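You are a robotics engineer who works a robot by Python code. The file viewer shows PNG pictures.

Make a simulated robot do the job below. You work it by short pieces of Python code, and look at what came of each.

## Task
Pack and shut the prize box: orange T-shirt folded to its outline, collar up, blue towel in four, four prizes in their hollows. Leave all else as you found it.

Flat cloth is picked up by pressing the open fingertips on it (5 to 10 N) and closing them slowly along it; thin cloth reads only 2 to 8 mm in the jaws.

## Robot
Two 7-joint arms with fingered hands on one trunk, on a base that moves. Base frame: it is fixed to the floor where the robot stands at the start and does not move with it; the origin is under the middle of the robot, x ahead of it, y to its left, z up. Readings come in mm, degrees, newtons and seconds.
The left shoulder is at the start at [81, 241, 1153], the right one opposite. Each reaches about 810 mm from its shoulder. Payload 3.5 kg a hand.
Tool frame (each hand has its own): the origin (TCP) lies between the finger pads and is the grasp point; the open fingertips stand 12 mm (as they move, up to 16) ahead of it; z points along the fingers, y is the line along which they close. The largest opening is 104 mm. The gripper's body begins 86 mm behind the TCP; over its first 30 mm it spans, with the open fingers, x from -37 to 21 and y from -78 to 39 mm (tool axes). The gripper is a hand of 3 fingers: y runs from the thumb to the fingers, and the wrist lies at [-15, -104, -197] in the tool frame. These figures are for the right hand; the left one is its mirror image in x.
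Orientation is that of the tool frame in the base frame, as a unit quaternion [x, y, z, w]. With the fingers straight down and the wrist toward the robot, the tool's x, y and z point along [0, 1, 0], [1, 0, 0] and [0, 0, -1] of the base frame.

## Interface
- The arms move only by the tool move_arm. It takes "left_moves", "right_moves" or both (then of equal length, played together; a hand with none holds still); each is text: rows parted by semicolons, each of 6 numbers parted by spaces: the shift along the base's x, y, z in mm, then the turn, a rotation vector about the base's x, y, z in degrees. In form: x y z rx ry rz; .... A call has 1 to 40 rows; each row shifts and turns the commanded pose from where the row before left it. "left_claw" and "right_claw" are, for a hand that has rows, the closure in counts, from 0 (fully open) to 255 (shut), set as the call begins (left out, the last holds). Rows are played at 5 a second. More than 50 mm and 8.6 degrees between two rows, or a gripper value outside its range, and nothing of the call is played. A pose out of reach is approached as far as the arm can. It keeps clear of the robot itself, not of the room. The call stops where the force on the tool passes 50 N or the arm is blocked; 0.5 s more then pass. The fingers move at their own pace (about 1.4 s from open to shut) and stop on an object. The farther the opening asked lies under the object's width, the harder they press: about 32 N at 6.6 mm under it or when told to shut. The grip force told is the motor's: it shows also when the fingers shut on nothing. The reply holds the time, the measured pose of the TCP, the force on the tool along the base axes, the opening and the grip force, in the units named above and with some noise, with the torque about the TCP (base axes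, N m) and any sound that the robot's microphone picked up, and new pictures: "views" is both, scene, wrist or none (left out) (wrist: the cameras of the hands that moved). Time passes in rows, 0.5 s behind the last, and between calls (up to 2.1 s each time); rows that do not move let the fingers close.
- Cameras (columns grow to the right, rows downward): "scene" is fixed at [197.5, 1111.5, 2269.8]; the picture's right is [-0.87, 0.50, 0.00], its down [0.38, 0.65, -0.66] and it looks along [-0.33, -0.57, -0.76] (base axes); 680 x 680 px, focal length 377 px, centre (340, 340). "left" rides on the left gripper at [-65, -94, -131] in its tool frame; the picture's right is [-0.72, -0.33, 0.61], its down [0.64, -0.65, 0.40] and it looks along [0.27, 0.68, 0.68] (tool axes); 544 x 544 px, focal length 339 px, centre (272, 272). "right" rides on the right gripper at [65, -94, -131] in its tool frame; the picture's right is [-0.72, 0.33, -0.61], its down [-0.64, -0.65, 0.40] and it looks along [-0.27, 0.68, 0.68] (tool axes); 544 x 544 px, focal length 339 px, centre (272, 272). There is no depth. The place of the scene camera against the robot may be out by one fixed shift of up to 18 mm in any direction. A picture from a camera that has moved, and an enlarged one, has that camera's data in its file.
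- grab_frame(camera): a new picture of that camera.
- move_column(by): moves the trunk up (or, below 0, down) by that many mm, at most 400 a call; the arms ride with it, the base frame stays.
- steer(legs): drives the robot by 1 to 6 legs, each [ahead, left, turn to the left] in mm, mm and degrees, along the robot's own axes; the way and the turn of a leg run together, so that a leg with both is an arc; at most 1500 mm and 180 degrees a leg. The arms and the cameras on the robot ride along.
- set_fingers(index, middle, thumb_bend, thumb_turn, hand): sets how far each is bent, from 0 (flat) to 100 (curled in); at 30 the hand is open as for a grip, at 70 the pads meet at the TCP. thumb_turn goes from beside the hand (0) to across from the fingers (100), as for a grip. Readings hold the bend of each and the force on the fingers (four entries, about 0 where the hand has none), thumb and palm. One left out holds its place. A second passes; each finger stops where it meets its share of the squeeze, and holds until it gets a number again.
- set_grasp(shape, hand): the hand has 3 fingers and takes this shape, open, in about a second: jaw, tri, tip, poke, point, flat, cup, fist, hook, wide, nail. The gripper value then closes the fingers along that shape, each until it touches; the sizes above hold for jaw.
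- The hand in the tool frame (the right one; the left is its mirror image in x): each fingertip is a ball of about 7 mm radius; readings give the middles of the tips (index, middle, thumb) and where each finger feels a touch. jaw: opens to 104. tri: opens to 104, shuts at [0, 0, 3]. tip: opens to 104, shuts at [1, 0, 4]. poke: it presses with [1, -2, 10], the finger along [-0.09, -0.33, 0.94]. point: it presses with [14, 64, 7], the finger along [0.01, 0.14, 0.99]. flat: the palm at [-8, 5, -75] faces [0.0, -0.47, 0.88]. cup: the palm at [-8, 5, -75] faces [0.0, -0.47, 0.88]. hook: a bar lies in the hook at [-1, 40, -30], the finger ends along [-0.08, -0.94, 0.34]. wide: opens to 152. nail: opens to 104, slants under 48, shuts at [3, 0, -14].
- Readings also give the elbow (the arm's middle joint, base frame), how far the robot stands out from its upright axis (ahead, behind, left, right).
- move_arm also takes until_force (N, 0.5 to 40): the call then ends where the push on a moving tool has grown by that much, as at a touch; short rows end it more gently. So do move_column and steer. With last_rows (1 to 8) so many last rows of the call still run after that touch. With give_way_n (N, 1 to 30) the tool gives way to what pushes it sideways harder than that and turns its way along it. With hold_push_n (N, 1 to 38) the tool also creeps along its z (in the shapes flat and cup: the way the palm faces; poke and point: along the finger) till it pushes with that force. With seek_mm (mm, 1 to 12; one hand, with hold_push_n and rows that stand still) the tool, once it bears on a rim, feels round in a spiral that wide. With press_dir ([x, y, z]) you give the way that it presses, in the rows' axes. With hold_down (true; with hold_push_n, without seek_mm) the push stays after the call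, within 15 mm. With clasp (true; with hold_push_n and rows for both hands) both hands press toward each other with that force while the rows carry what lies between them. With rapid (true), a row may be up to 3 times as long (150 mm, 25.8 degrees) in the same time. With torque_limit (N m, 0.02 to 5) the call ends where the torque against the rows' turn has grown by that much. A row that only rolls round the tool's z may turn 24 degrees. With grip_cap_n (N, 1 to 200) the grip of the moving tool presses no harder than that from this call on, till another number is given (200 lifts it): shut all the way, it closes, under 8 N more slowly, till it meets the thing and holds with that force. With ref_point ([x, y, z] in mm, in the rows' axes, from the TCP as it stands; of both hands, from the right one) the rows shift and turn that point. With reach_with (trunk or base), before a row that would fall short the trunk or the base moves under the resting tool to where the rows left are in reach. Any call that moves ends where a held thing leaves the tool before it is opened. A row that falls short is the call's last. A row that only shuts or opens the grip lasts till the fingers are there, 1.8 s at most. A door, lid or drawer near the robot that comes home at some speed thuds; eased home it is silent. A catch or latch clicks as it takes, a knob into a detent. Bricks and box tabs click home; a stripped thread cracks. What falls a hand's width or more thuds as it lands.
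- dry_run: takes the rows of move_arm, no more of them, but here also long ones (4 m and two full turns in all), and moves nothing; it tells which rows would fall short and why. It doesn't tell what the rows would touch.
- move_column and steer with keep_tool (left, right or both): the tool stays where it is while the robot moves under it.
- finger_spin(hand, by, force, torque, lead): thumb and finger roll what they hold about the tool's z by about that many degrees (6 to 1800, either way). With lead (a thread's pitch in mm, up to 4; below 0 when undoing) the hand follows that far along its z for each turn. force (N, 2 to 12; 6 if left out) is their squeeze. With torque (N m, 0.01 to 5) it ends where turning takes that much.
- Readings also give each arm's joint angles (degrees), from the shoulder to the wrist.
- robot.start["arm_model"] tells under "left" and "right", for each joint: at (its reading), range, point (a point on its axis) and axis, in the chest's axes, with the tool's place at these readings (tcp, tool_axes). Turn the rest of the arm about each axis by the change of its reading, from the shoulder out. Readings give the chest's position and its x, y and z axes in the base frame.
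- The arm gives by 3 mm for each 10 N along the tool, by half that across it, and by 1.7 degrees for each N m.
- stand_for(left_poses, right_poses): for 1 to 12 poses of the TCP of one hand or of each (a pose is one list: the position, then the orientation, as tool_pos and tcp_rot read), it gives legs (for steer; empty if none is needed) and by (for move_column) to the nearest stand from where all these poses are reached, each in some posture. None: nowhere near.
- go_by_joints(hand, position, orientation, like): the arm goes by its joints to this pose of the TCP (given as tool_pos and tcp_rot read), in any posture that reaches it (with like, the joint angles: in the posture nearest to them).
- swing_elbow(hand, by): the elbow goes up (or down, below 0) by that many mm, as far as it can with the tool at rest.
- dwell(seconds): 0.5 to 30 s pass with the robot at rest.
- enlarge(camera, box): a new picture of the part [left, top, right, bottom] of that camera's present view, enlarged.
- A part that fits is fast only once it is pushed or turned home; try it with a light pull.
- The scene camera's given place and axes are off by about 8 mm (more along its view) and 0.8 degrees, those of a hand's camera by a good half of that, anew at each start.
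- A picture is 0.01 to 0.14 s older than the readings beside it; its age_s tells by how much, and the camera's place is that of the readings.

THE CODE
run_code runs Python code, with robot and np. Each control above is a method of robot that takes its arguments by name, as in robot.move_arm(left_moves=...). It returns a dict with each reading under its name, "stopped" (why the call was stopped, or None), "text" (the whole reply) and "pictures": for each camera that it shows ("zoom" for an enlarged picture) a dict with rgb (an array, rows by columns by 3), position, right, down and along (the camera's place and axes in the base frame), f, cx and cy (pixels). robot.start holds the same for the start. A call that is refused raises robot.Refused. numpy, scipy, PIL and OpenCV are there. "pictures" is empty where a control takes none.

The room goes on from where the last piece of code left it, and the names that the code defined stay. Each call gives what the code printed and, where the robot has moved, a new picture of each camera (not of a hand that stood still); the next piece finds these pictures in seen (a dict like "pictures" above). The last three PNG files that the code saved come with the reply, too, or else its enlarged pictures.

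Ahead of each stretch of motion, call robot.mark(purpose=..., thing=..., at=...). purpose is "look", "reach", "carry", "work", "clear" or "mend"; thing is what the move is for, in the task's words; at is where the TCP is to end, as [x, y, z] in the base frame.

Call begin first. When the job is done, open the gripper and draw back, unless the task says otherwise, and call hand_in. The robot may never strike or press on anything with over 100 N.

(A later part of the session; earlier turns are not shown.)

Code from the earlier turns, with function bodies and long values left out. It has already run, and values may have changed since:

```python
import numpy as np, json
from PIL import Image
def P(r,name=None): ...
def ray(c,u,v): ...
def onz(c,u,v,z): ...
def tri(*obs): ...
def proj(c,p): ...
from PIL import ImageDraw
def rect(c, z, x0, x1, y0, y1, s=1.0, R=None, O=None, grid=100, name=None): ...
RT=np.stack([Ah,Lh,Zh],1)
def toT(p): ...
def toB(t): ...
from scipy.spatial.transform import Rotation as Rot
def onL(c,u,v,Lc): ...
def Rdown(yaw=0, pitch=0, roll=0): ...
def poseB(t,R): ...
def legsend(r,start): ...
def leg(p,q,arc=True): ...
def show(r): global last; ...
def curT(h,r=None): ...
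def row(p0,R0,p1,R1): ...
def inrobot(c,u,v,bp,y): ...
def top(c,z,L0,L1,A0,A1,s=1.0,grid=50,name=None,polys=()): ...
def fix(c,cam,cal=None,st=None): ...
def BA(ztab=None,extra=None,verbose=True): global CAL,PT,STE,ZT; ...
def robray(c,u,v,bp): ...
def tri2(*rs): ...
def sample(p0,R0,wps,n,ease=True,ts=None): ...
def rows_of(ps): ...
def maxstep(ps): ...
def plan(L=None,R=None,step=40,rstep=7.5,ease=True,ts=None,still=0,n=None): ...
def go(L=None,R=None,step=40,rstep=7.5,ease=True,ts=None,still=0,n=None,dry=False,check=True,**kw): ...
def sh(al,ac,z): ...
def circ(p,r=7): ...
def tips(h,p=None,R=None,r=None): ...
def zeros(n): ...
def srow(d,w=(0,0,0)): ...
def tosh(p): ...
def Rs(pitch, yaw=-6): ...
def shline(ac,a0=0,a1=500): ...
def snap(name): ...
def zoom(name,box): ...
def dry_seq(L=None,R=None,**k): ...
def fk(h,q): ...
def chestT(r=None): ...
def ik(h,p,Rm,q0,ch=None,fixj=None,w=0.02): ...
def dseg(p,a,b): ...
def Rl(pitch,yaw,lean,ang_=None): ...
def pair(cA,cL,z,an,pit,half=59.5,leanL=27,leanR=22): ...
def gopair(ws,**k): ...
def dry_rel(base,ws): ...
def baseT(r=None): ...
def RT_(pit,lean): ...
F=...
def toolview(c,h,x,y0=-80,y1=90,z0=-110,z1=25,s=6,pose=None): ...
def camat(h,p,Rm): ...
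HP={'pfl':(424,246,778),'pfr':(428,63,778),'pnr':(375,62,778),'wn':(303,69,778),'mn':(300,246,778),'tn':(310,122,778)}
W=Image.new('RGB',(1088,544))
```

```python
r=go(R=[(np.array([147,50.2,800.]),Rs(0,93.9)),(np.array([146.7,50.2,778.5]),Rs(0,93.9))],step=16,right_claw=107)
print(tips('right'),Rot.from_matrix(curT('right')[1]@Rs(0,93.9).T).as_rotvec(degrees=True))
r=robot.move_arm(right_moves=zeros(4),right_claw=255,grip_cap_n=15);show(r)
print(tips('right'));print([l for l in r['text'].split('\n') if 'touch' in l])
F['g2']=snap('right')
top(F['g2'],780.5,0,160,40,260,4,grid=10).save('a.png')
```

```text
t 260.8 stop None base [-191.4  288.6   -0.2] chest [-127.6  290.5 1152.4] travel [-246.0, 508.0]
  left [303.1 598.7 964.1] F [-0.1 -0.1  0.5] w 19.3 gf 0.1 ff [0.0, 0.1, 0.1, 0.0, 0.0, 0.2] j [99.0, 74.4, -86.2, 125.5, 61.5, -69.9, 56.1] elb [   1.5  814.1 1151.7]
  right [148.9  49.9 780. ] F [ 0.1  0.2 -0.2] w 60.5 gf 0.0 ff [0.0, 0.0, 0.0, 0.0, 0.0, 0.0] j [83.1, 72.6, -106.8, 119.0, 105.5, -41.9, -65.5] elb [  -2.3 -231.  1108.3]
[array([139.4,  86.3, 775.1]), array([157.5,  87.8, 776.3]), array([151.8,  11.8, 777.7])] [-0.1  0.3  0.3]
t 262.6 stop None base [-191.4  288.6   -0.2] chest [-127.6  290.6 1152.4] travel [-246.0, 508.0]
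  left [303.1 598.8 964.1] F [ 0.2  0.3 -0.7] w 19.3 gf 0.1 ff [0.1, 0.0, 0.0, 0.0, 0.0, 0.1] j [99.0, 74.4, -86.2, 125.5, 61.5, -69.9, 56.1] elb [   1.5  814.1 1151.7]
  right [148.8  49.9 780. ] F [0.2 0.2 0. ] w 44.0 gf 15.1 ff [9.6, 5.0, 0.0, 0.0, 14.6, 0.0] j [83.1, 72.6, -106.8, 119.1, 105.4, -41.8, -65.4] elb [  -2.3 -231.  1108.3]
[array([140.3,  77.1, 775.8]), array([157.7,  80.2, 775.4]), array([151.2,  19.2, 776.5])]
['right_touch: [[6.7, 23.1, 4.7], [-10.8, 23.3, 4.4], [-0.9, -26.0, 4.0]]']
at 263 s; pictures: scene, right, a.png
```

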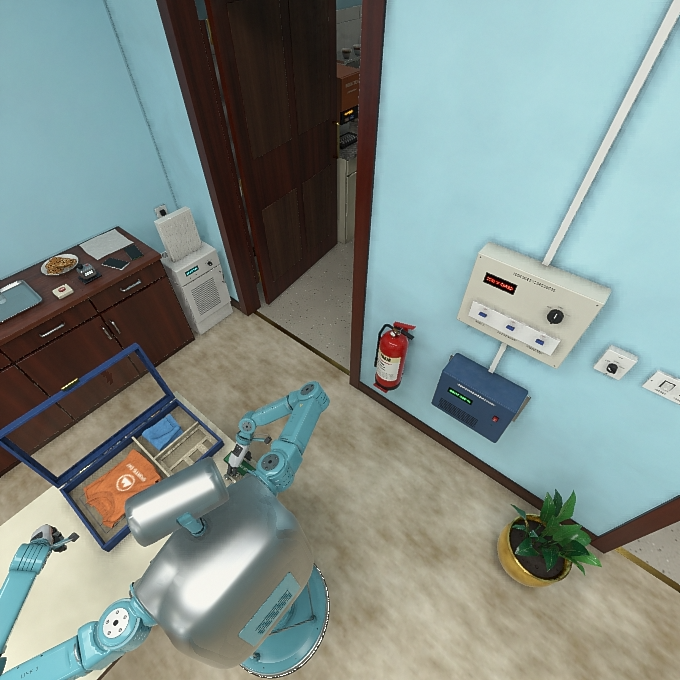

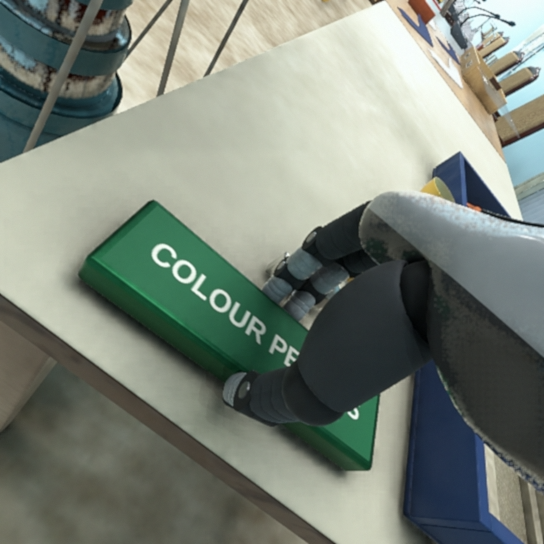

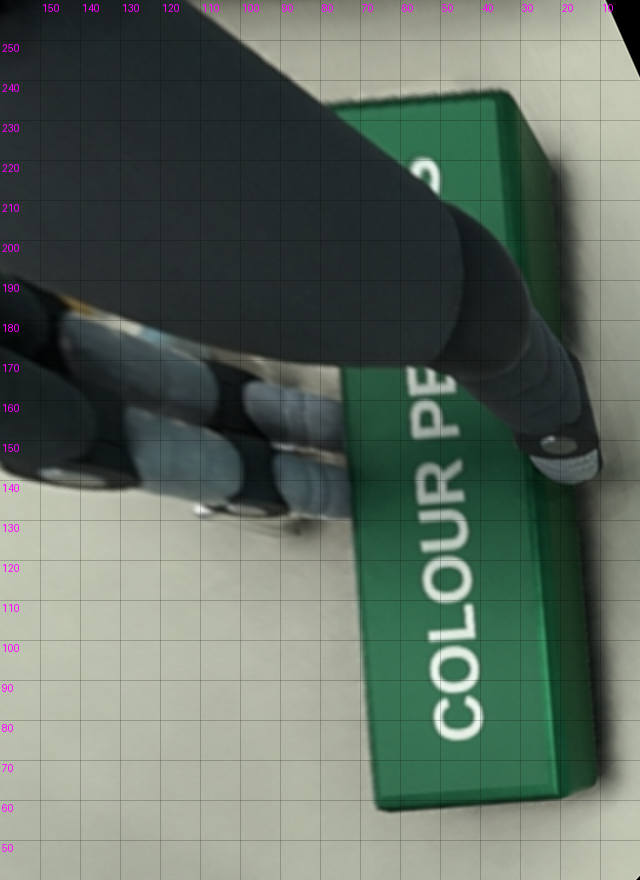

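```python
p,Rr=curT('right')
Rp=Rs(12,1.3)
ctr=np.array([1.7,-1.0,9.3])
tgt=np.array([394,150.8,820.])
robot.mark(purpose='carry',thing='pencil box',at=list(toB([394,150.8,798])))
r=go(R=[(p+[3,0,35],Rs(0,90)),(np.array([250,95,868.]),Rs(5,50)),(np.array([375,145,850.]),Rs(11,8)),(tgt,Rp)],step=40,rstep=8)
F['g3']=snap('right');F['g4']=zoom('right',[60,160,420,520])
p,Rr=curT('right')
def boxpts(p,Rr,ctr,sz):
    return [p+Rr@(ctr+np.array([a,b,d])*sz/2) for d in(-1,1) for a,b in((-1,-1),(-1,1),(1,1),(1,-1))]
HOL={'pencil':[(423.7,244.7),(427.3,61.3),(373.8,60),(370.3,243.7)],'medal':[(358.7,245.5),(359.9,186.2),(300.2,184.7),(299.1,244.1)],'trophy':[(352.2,164.4),(353.2,120.8),(309.7,119.8),(308.9,163.5)],'whistle':[(358.8,93.6),(359.3,67.9),(305.7,66.7),(305.2,92.5)]}
def over(c,loops,name,sc=2):
    I=Image.fromarray(np.array(c['rgb']).astype(np.uint8));I=I.resize((I.width*sc,I.height*sc),Image.LANCZOS);d=ImageDraw.Draw(I)
    for lp,col in loops:
        q=[tuple(proj(c,toB(x))*sc) for x in lp];d.line(q+[q[0]],fill=col,width=1)
    if name:I.save(name)
    return I
def hl(z=778): return [([(a,l,z) for a,l in v],(255,0,0)) for v in HOL.values()]
bp=boxpts(p,Rr,ctr,np.array([177,48,19.5]))
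over(F['g4'],hl()+[(bp[:4],(255,255,0)),(bp[4:],(0,255,255))],'a.png')
print(np.round(bp,1),toT(F['g4']['position']))
top(F['g3'],778,40,290,275,458,5,grid=10).save('b.png')
```

```text
t 266.1 stop None base [-191.4  288.6   -0.2] chest [-127.6  290.5 1152.1] travel [-246.0, 508.0]
  left [303.  598.6 964.2] F [ 0.2 -1.4 -0.2] w 19.3 gf 0.0 ff [0.0, 0.1, 0.0, 0.0, 0.1, 0.0] j [99.1, 74.4, -86.2, 125.5, 61.6, -69.9, 56.1] elb [   1.5  814.1 1151.7]
  right [392.8 152.  820.2] F [-0.  -0.3 -1.4] w 43.8 gf 15.1 ff [9.0, 5.1, 0.0, 0.0, 14.5, 0.0] j [76.4, 37.1, -90.2, 104.1, 18.7, -67.2, 81.8] elb [ 129.3 -109.  1044.8]
[[370.1  64.6 815.9]
 [417.1  65.7 825.9]
 [413.2 242.7 824.9]
 [366.3 241.6 815. ]
 [374.2  64.6 796.9]
 [421.1  65.7 806.8]
 [417.3 242.6 805.8]
 [370.3 241.6 795.9]] [267.8 217.5 931.1]
at 266 s; pictures: scene, right, a.png, b.png
```

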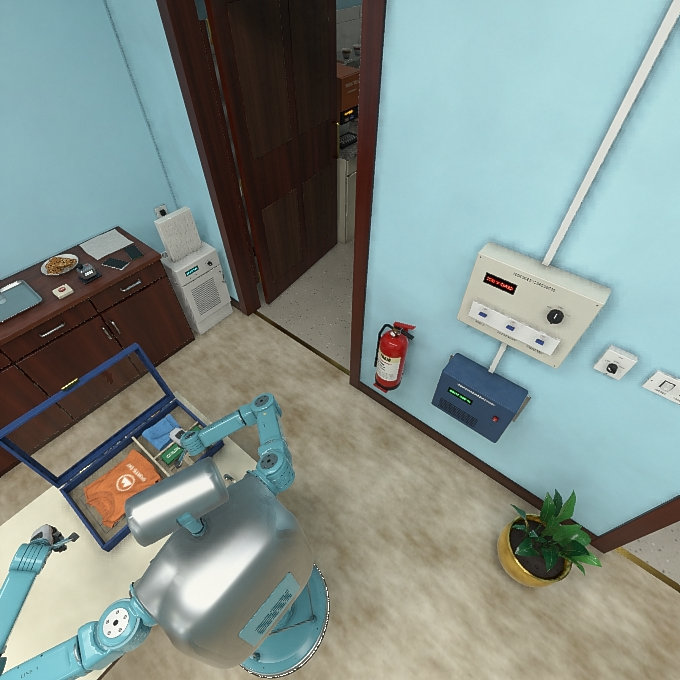

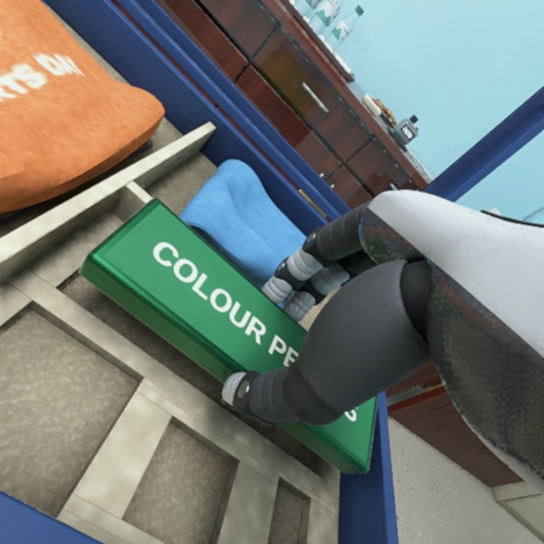

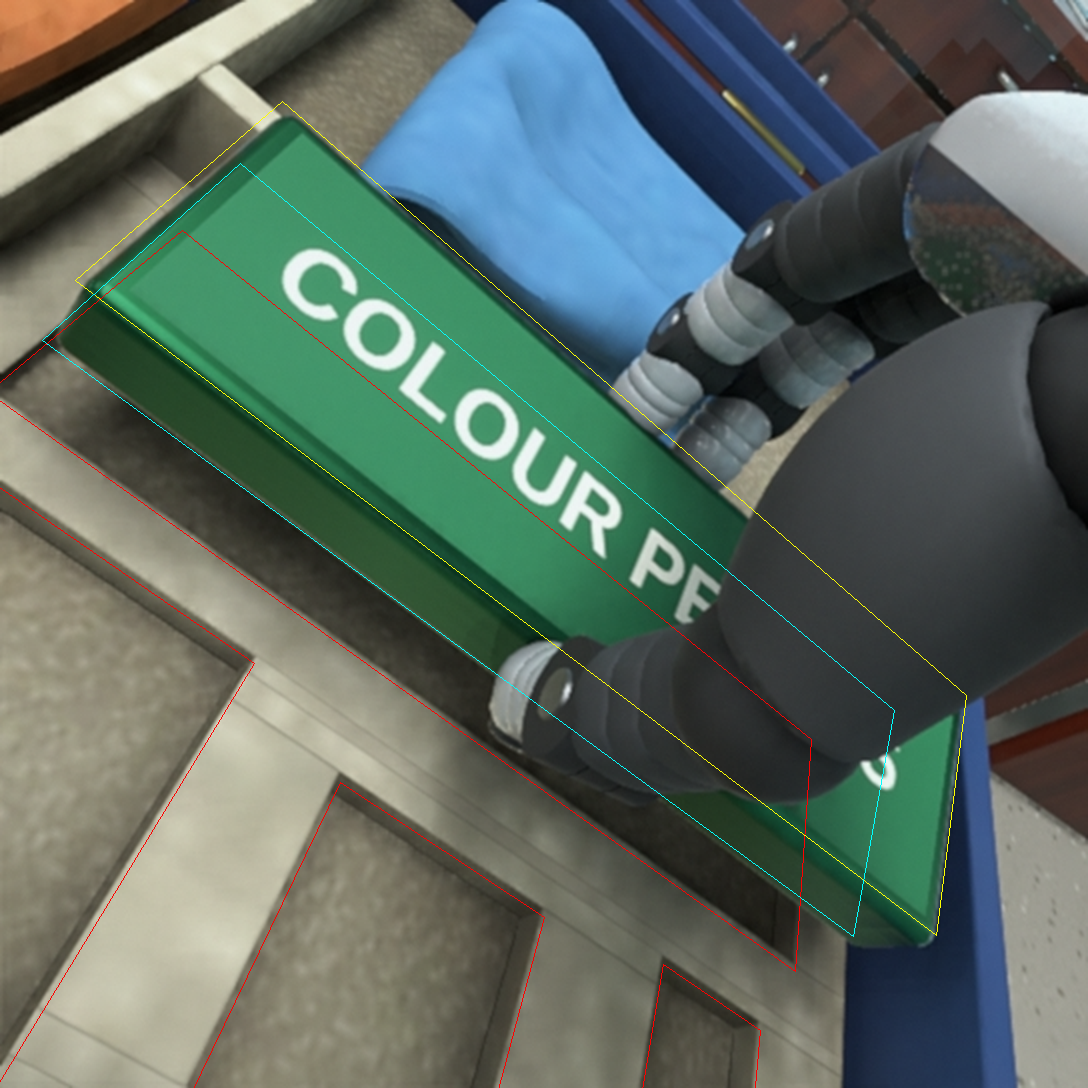

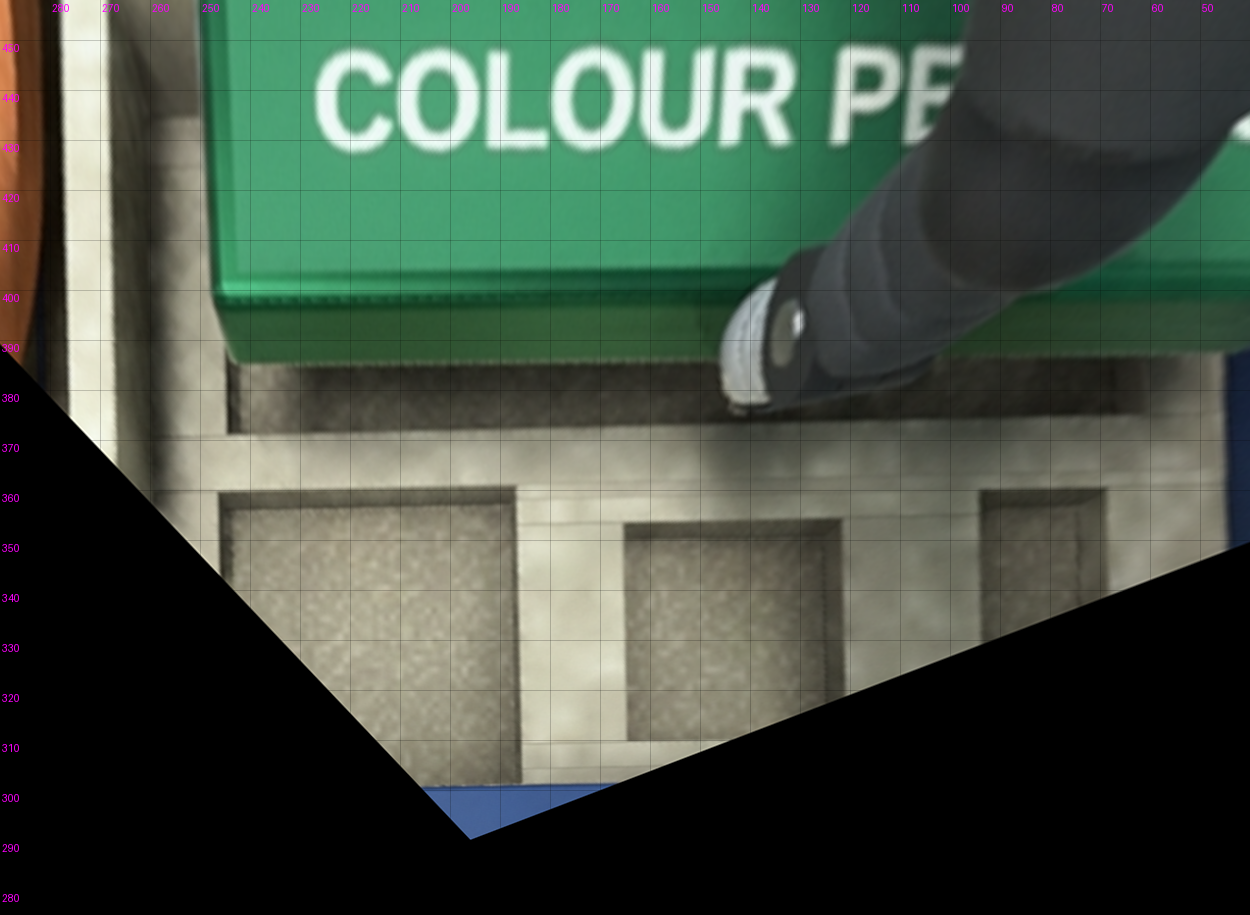

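```python
p,Rr=curT('right')
r=go(R=[(p+[2.3,0.3,-8],None),(p+[2.3,0.3,-27],None)],step=4.5,ease=False,until_force=3)
p,Rr=curT('right');print(tips('right'));print([l for l in r['text'].split('\n') if 'touch' in l])
F['g5']=zoom('right',[60,160,420,520])
bp=boxpts(p,Rr,ctr,np.array([177,48,19.5]));print(np.round(bp,1))
over(F['g5'],[],'a.png')
```

```text
t 268.2 stop stopped in row 7 (right hand): the force on the tool changed by as much as was asked; the commanded pose now lies on the row's line, as far along as the tool got base [-191.3  288.7   -0.2] chest [-127.4  289.7 1152.2] travel [-246.0, 508.0]
  left [303.  598.7 964.2] F [ 1.1  0.2 -0.3] w 19.3 gf 0.2 ff [0.0, 0.0, 0.0, 0.0, 0.0, 0.1] j [99.3, 74.5, -86.0, 125.6, 61.8, -70.1, 56.0] elb [   1.9  813.5 1147.3]
  right [397.  152.  796.3] F [ 0.2 -0.7  0.1] w 43.8 gf 15.2 ff [9.2, 5.3, 0.0, 0.1, 15.8, 0.1] j [74.9, 36.0, -91.6, 101.0, 16.5, -64.7, 83.1] elb [ 127.3 -108.7 1036.4]
[array([426.3, 158.1, 798.7]), array([427. , 141.6, 798.1]), array([366.6, 152.7, 786.5])]
['right_touch: [[6.2, 24.1, 4.7], [-11.0, 24.7, 4.2], [0.9, -25.9, 3.9]]']
[[374.5  64.6 792.2]
 [421.5  65.8 802.2]
 [417.2 242.8 800.8]
 [370.3 241.6 790.9]
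 [378.6  64.6 773.2]
 [425.5  65.8 783.1]
 [421.3 242.7 781.7]
 [374.3 241.5 771.8]]
at 268 s; pictures: scene, right, a.png
```

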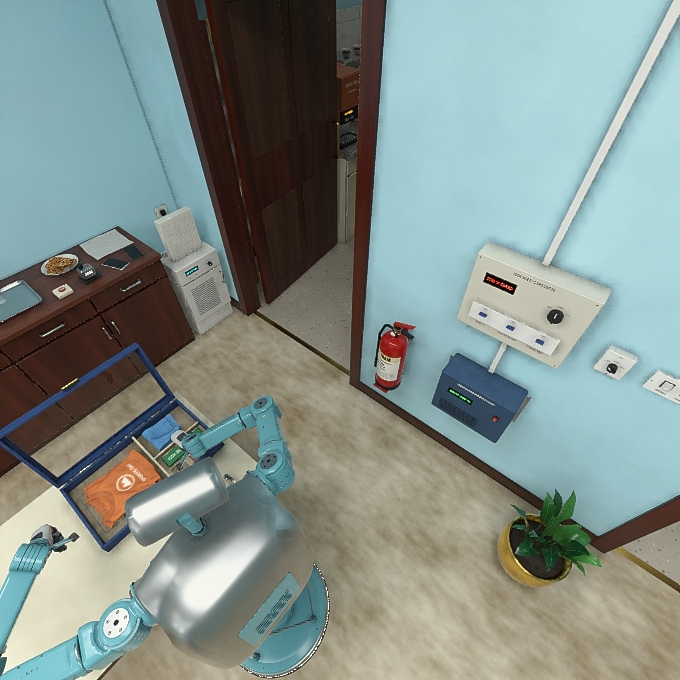

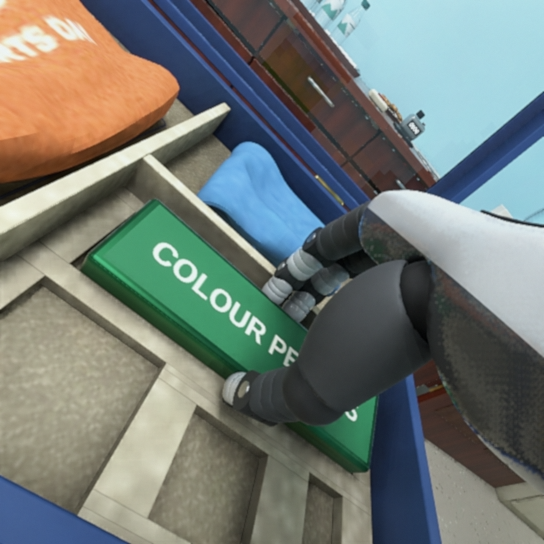

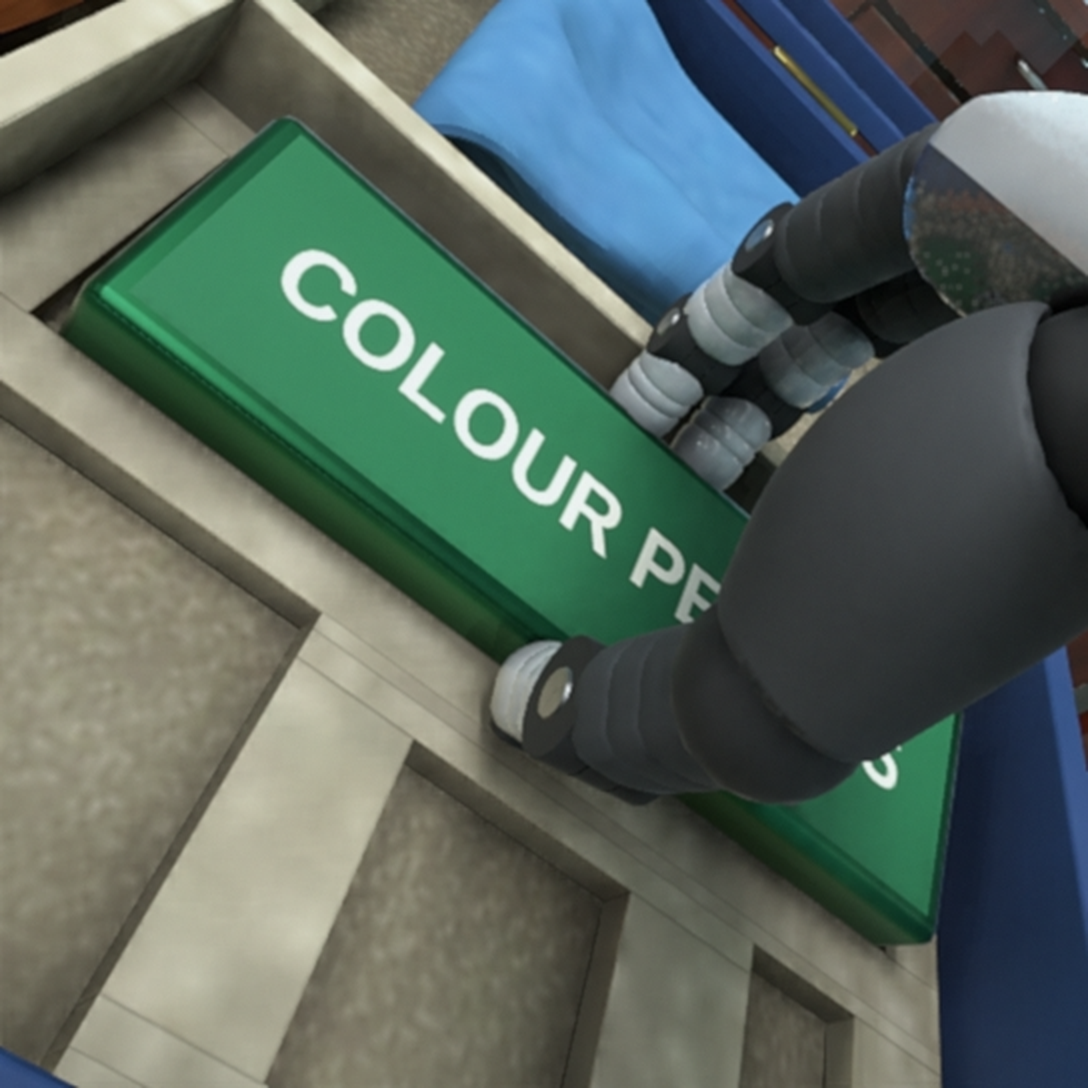

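```python
p,Rr=curT('right')
r=go(R=[(p+[-2,0.3,0.3],None)],n=1)
robot.mark(purpose='clear',thing='pencil box',at=list(toB([385,150,850])))
r=robot.move_arm(right_moves=zeros(3),right_claw=124);show(r)
print(tips('right'))
F['g6']=zoom('right',[60,160,420,520]);over(F['g6'],[],'a.png')
```

```text
t 268.7 stop None base [-191.3  288.7   -0.2] chest [-127.   289.6 1152.2] travel [-246.0, 508.0]
  left [303.3 598.8 964. ] F [ 0.   0.1 -0.5] w 19.3 gf 0.2 ff [0.0, 0.0, 0.0, 0.1, 0.0, 0.1] j [99.3, 74.5, -86.0, 125.6, 61.8, -70.1, 56.0] elb [   1.9  813.5 1147.3]
  right [396.5 153.3 796.4] F [ 2.8 -0.4  0.4] w 43.4 gf 15.3 ff [9.9, 6.6, 0.0, 0.1, 13.6, 0.0] j [74.7, 36.1, -91.5, 101.3, 16.1, -64.9, 83.2] elb [ 125.7 -105.7 1032.6]
t 270.2 stop None base [-191.4  288.6   -0.2] chest [-127.4  289.7 1152.3] travel [-246.0, 508.0]
  left [303.  598.8 964.1] F [0.6 0.6 0.3] w 19.3 gf 0.1 ff [0.1, 0.0, 0.0, 0.1, 0.0, 0.0] j [99.3, 74.5, -86.0, 125.6, 61.8, -70.1, 56.0] elb [   1.9  813.5 1147.3]
  right [395.8 152.3 797. ] F [ 0.5 -0.5  2.1] w 54.0 gf 0.1 ff [0.0, 0.0, 0.0, 0.0, 2.2, 0.1] j [74.8, 36.1, -91.5, 101.5, 16.3, -65.0, 83.2] elb [ 125.7 -105.7 1032.6]
[array([429.6, 158.9, 800.2]), array([430. , 142. , 798.7]), array([361.1, 151.7, 786.8])]
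at 270 s; pictures: scene, right, a.png
```

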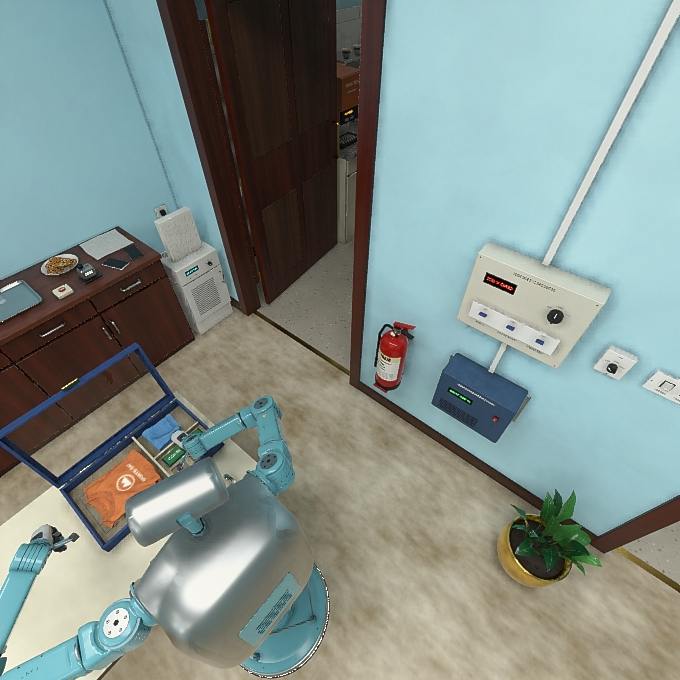

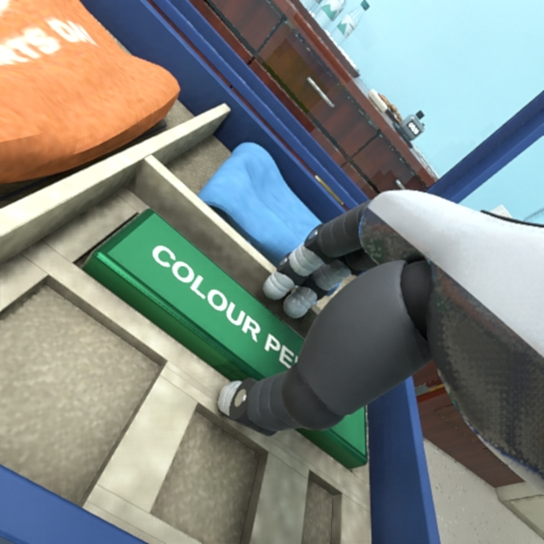

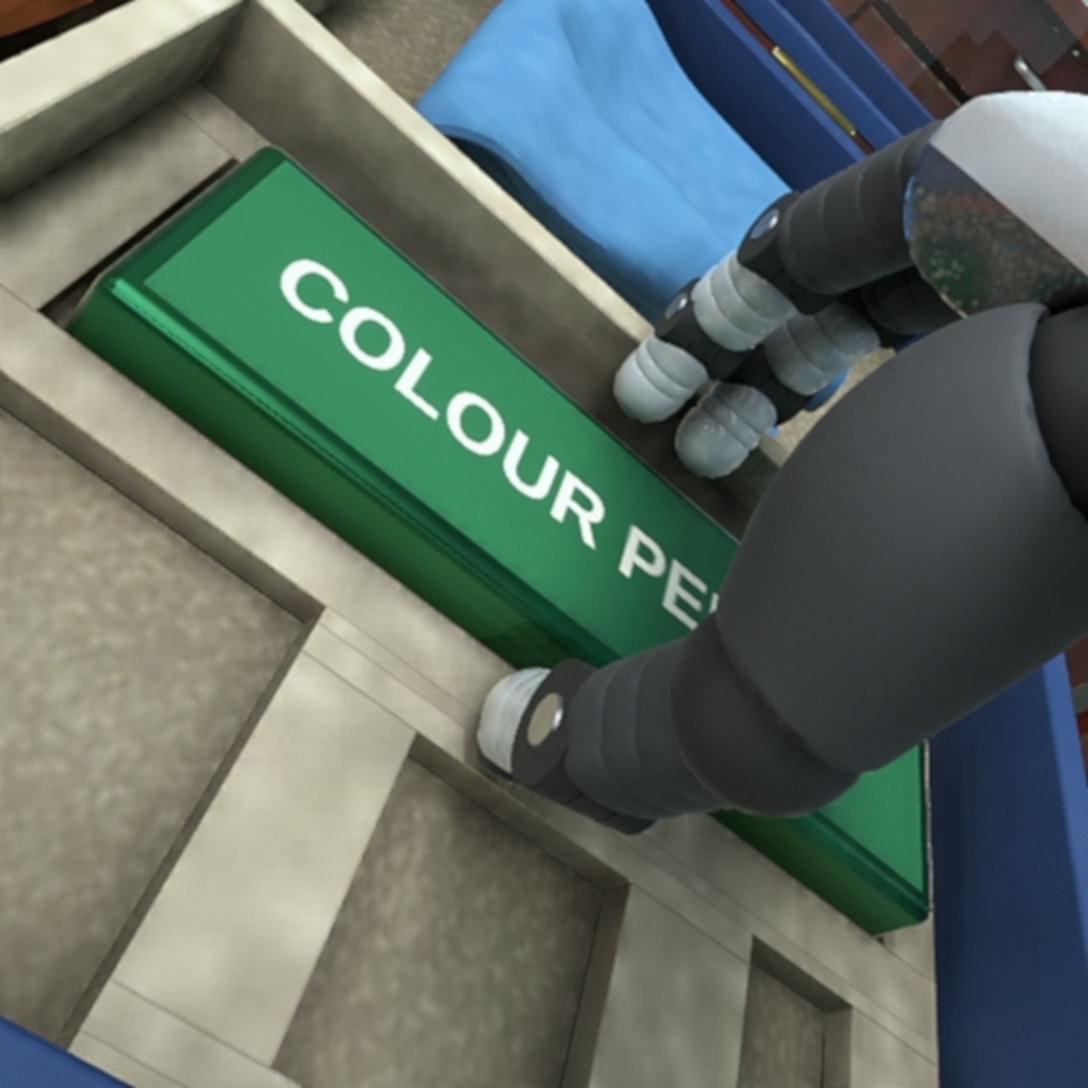

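```python
top(F['g6'],791.5,40,290,340,458,4,grid=10).save('b.png')
p,Rr=curT('right')
robot.mark(purpose='reach',thing='whistle',at=list(toB([166,118,777])))
r=go(R=[(p+[-4,0,30],Rs(11,3)),(np.array([320,140,862.]),Rs(5,35)),(np.array([200,120,850.]),Rs(-3,85)),(np.array([166,118,822.]),Rs(-4,94))],step=40,rstep=8)
F['w0']=snap('right');F['w1']=zoom('right',[150,270,310,430])
W=Image.new('RGB',(1400,800))
W.paste(top(F['w1'],777.5,80,160,110,200,8,grid=10),(0,0));W.paste(Image.fromarray(F['w1']['rgb']).resize((740,740),Image.LANCZOS),(650,0));W.save('a.png')
print(toT(F['w1']['position']))
```

```text
t 273.9 stop None base [-191.4  288.6   -0.2] chest [-128.5  289.2 1152.5] travel [-246.0, 508.0]
  left [303.1 598.8 964.1] F [ 0.3 -0.4  0. ] w 19.3 gf 0.1 ff [0.1, 0.1, 0.0, 0.0, 0.1, 0.0] j [99.0, 74.4, -86.2, 125.5, 61.5, -69.9, 56.1] elb [   0.3  814.7 1145.9]
  right [164.4 117.9 822.1] F [ 0.6 -0.7  0.6] w 53.8 gf 0.1 ff [0.1, 0.0, 0.0, 0.0, 0.1, 0.1] j [91.1, 61.7, -106.4, 125.1, 92.6, -44.4, -38.4] elb [  57.  -202.6 1114.3]
[ 99.2  25.1 963.7]
at 274 s; pictures: scene, right, b.png, a.png
```

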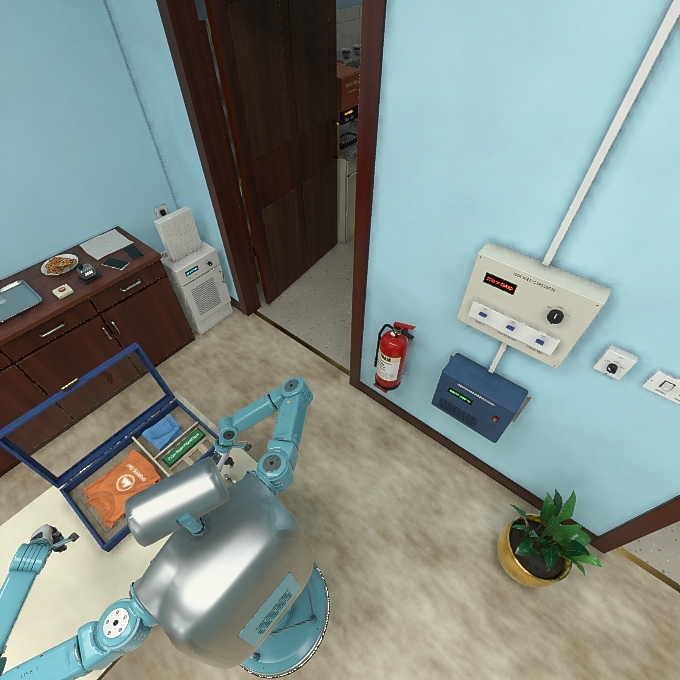

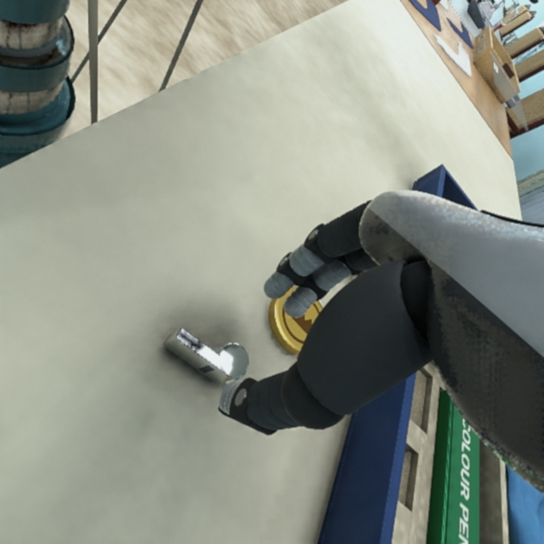

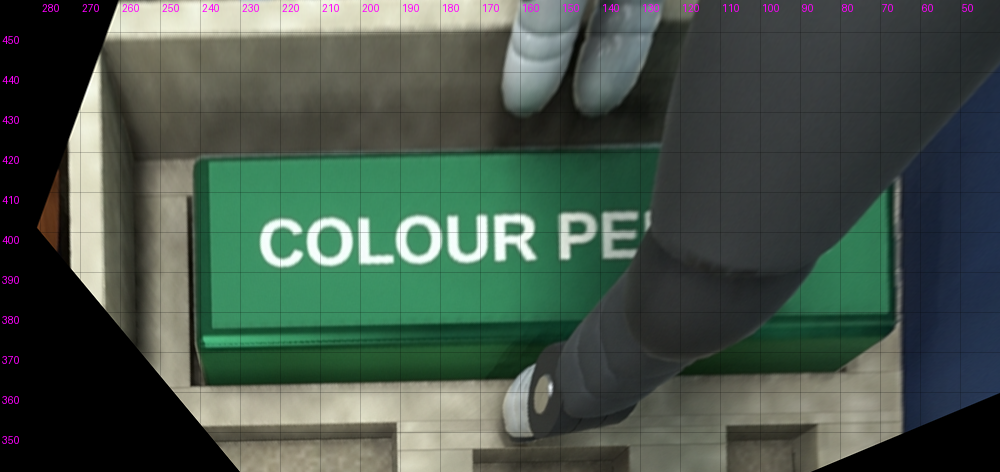

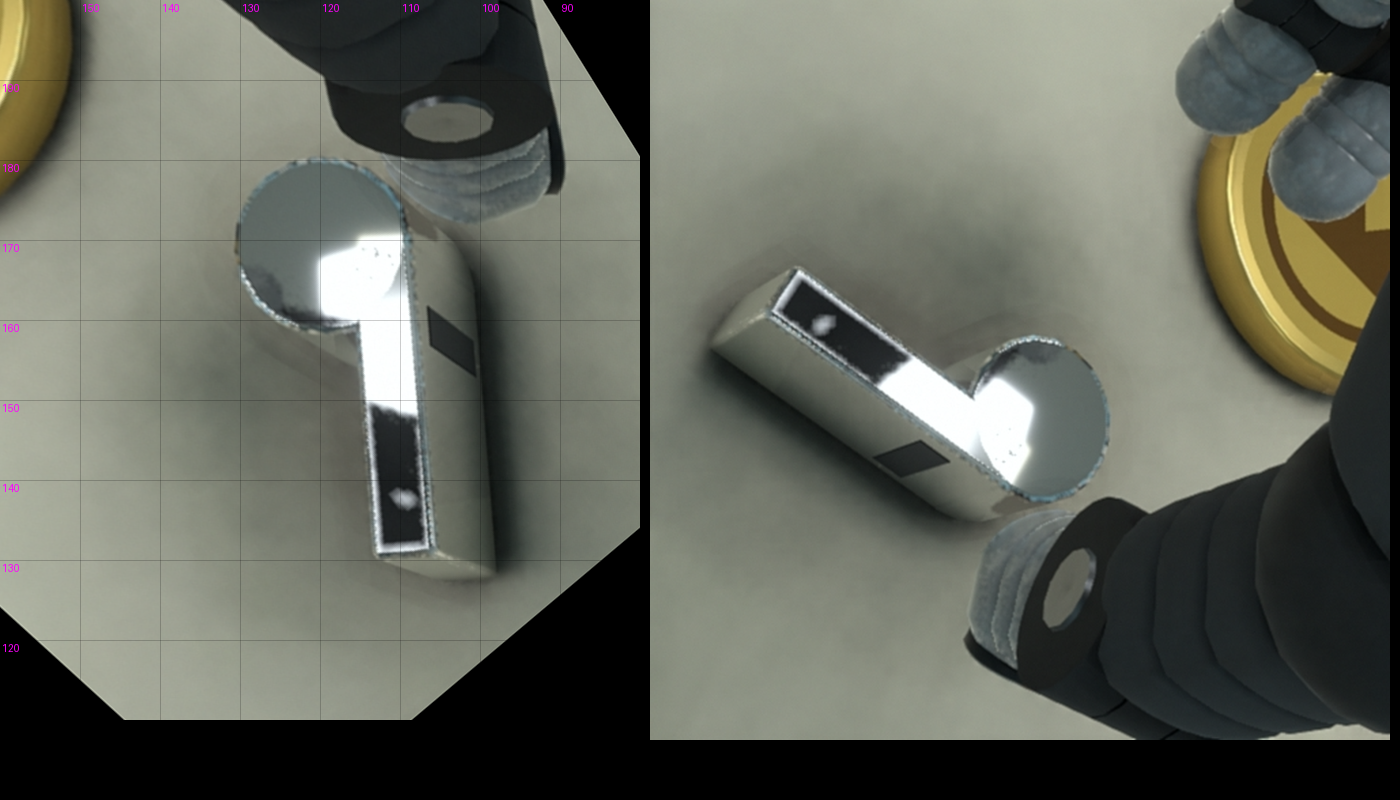

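```python
r=go(R=[(np.array([166,119.2,797.]),Rs(-4,94.5)),(np.array([165.8,119.2,777.3]),Rs(-4,94.5))],step=13,right_claw=165)
print(tips('right'))
r=robot.move_arm(right_moves=zeros(4),right_claw=255,grip_cap_n=10);show(r)
print(tips('right'));print([l for l in r['text'].split('\n') if 'touch' in l])
F['w2']=zoom('right',[150,240,310,400])
W=Image.new('RGB',(1400,800))
W.paste(top(F['w2'],779.6,80,160,110,200,8,grid=10),(0,0));W.paste(Image.fromarray(F['w2']['rgb']).resize((740,740),Image.LANCZOS),(650,0));W.save('a.png')
print(toT(F['w2']['position']))
```

```text
t 275.2 stop None base [-191.4  288.6   -0.2] chest [-128.1  290.1 1151.7] travel [-246.0, 508.0]
  left [303.1 598.8 964. ] F [-0.2  0.6  0.6] w 19.3 gf 0.0 ff [0.0, 0.0, 0.0, 0.0, 0.0, 0.0] j [99.3, 74.5, -86.0, 125.6, 61.8, -70.1, 56.0] elb [   0.9  813.3 1147.2]
  right [165.4 120.3 776.4] F [ 0.5 -0.2 -1.1] w 36.7 gf 0.0 ff [0.1, 0.0, 0.1, 0.0, 0.0, 0.1] j [87.6, 58.0, -110.4, 120.0, 90.1, -39.4, -40.7] elb [  66.9 -192.6 1097.9]
[array([157.5, 144.1, 770.6]), array([174.6, 145.5, 770.2]), array([167.7,  93.8, 775.3])]
t 277.0 stop None base [-191.4  288.6   -0.2] chest [-128.2  290.2 1151.7] travel [-246.0, 508.0]
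  left [303.  598.8 964.1] F [-0.2  0.1 -1.4] w 19.3 gf 0.0 ff [0.1, 0.0, 0.0, 0.1, 0.0, 0.0] j [99.2, 74.5, -86.0, 125.6, 61.8, -70.1, 56.0] elb [   0.9  813.3 1147.2]
  right [164.7 119.  777.4] F [ 0.3 -0.4  1. ] w 10.8 gf 6.8 ff [3.3, 6.6, 0.1, 0.0, 7.2, 0.1] j [87.7, 58.1, -110.4, 120.1, 90.2, -39.5, -40.7] elb [  69.7 -194.6 1102.1]
[array([158.2, 127.4, 773.2]), array([174.6, 132.9, 772.1]), array([164.9, 102. , 775.4])]
['right_touch: [[0.8, 5.9, 3.7], [-8.9, 10.1, 4.8], [-0.2, -10.8, 2.6]]']
[103.1  25.6 919.7]
at 277 s; pictures: scene, right, a.png
```

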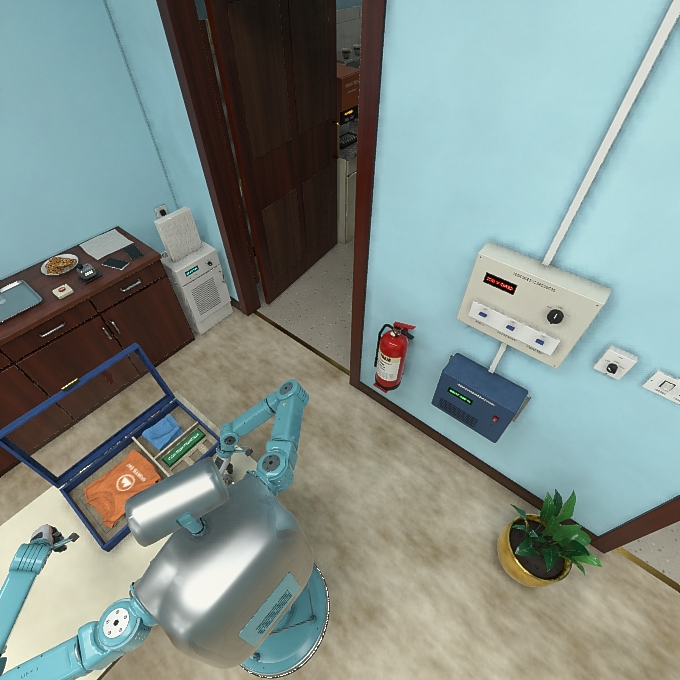

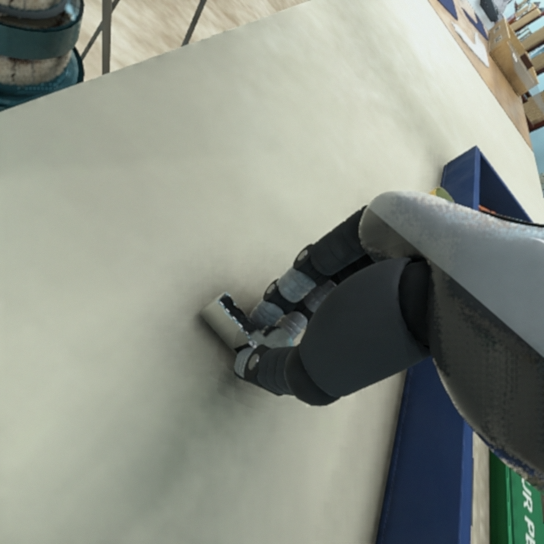

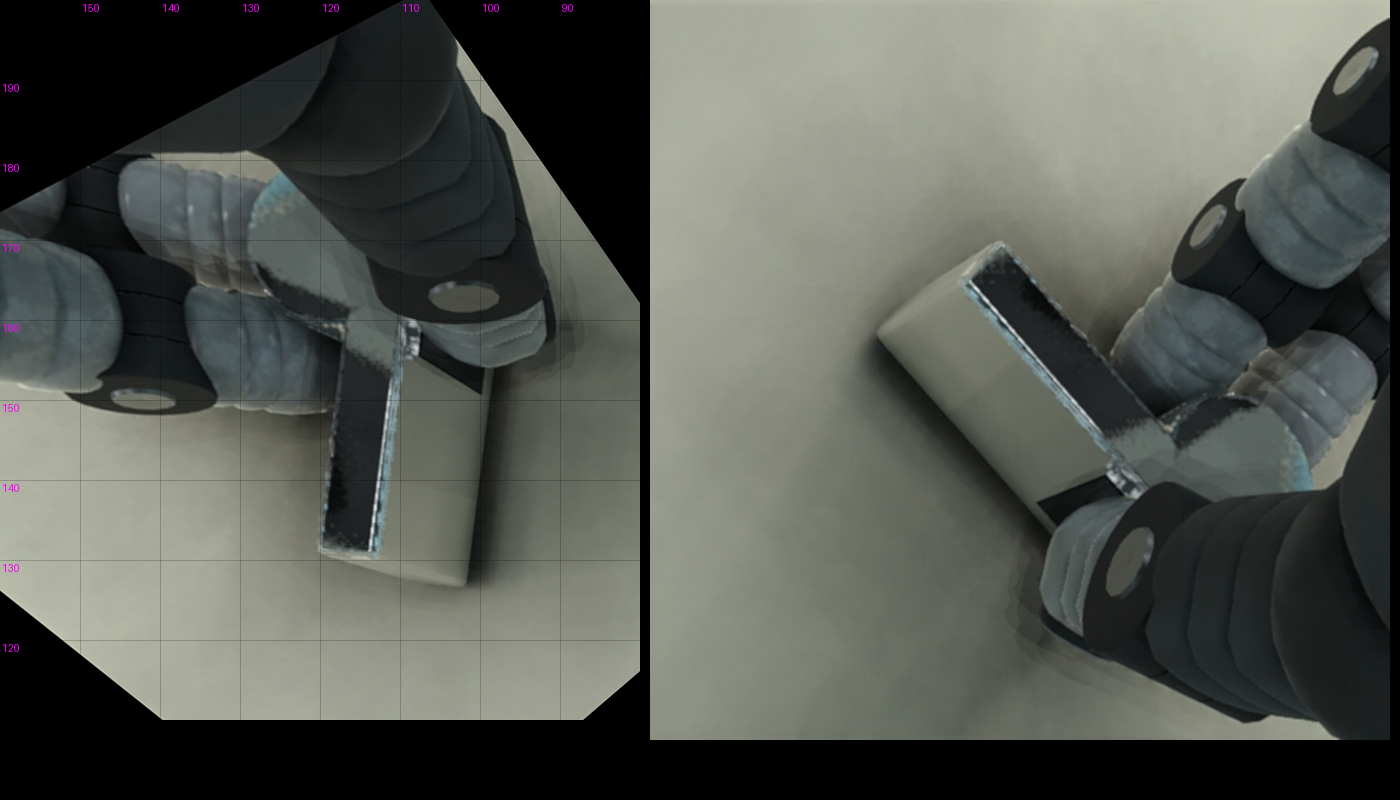

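```python
r=robot.dwell(seconds=0.5);show(r)
print(tips('right'));print([l for l in r['text'].split('\n') if 'touch' in l])
F['w2']=zoom('right',[150,240,310,400])
W=Image.new('RGB',(1400,800))
W.paste(top(F['w2'],779.6,80,160,110,200,8,grid=10),(0,0));W.paste(Image.fromarray(F['w2']['rgb']).resize((740,740),Image.LANCZOS),(650,0));W.save('a.png')
print(toT(F['w2']['position']))
```

```text
t 277.5 stop None base [-191.4  288.6   -0.2] chest [-128.2  290.2 1151.7] travel [-246.0, 508.0]
  left [303.  598.8 964.1] F [0.  0.  0.1] w 19.3 gf 0.1 ff [0.0, 0.0, 0.0, 0.0, 0.0, 0.1] j [99.3, 74.5, -86.0, 125.6, 61.8, -70.1, 56.0] elb [   0.9  813.3 1147.2]
  right [164.7 118.9 777.2] F [-1.   0.3  0.7] w 10.8 gf 6.7 ff [3.2, 6.8, 0.0, 0.0, 7.3, 0.0] j [87.7, 58.1, -110.4, 120.1, 90.2, -39.5, -40.7] elb [  69.7 -194.6 1102.1]
[array([158.2, 127.3, 773. ]), array([174.8, 132.2, 770.9]), array([164.9, 102. , 775.2])]
['right_touch: [[1.2, 5.6, 4.0], [-8.5, 9.1, 5.3], [-0.1, -10.8, 3.3]]']
[103.1  25.5 919.5]
at 278 s; pictures: scene, a.png
```

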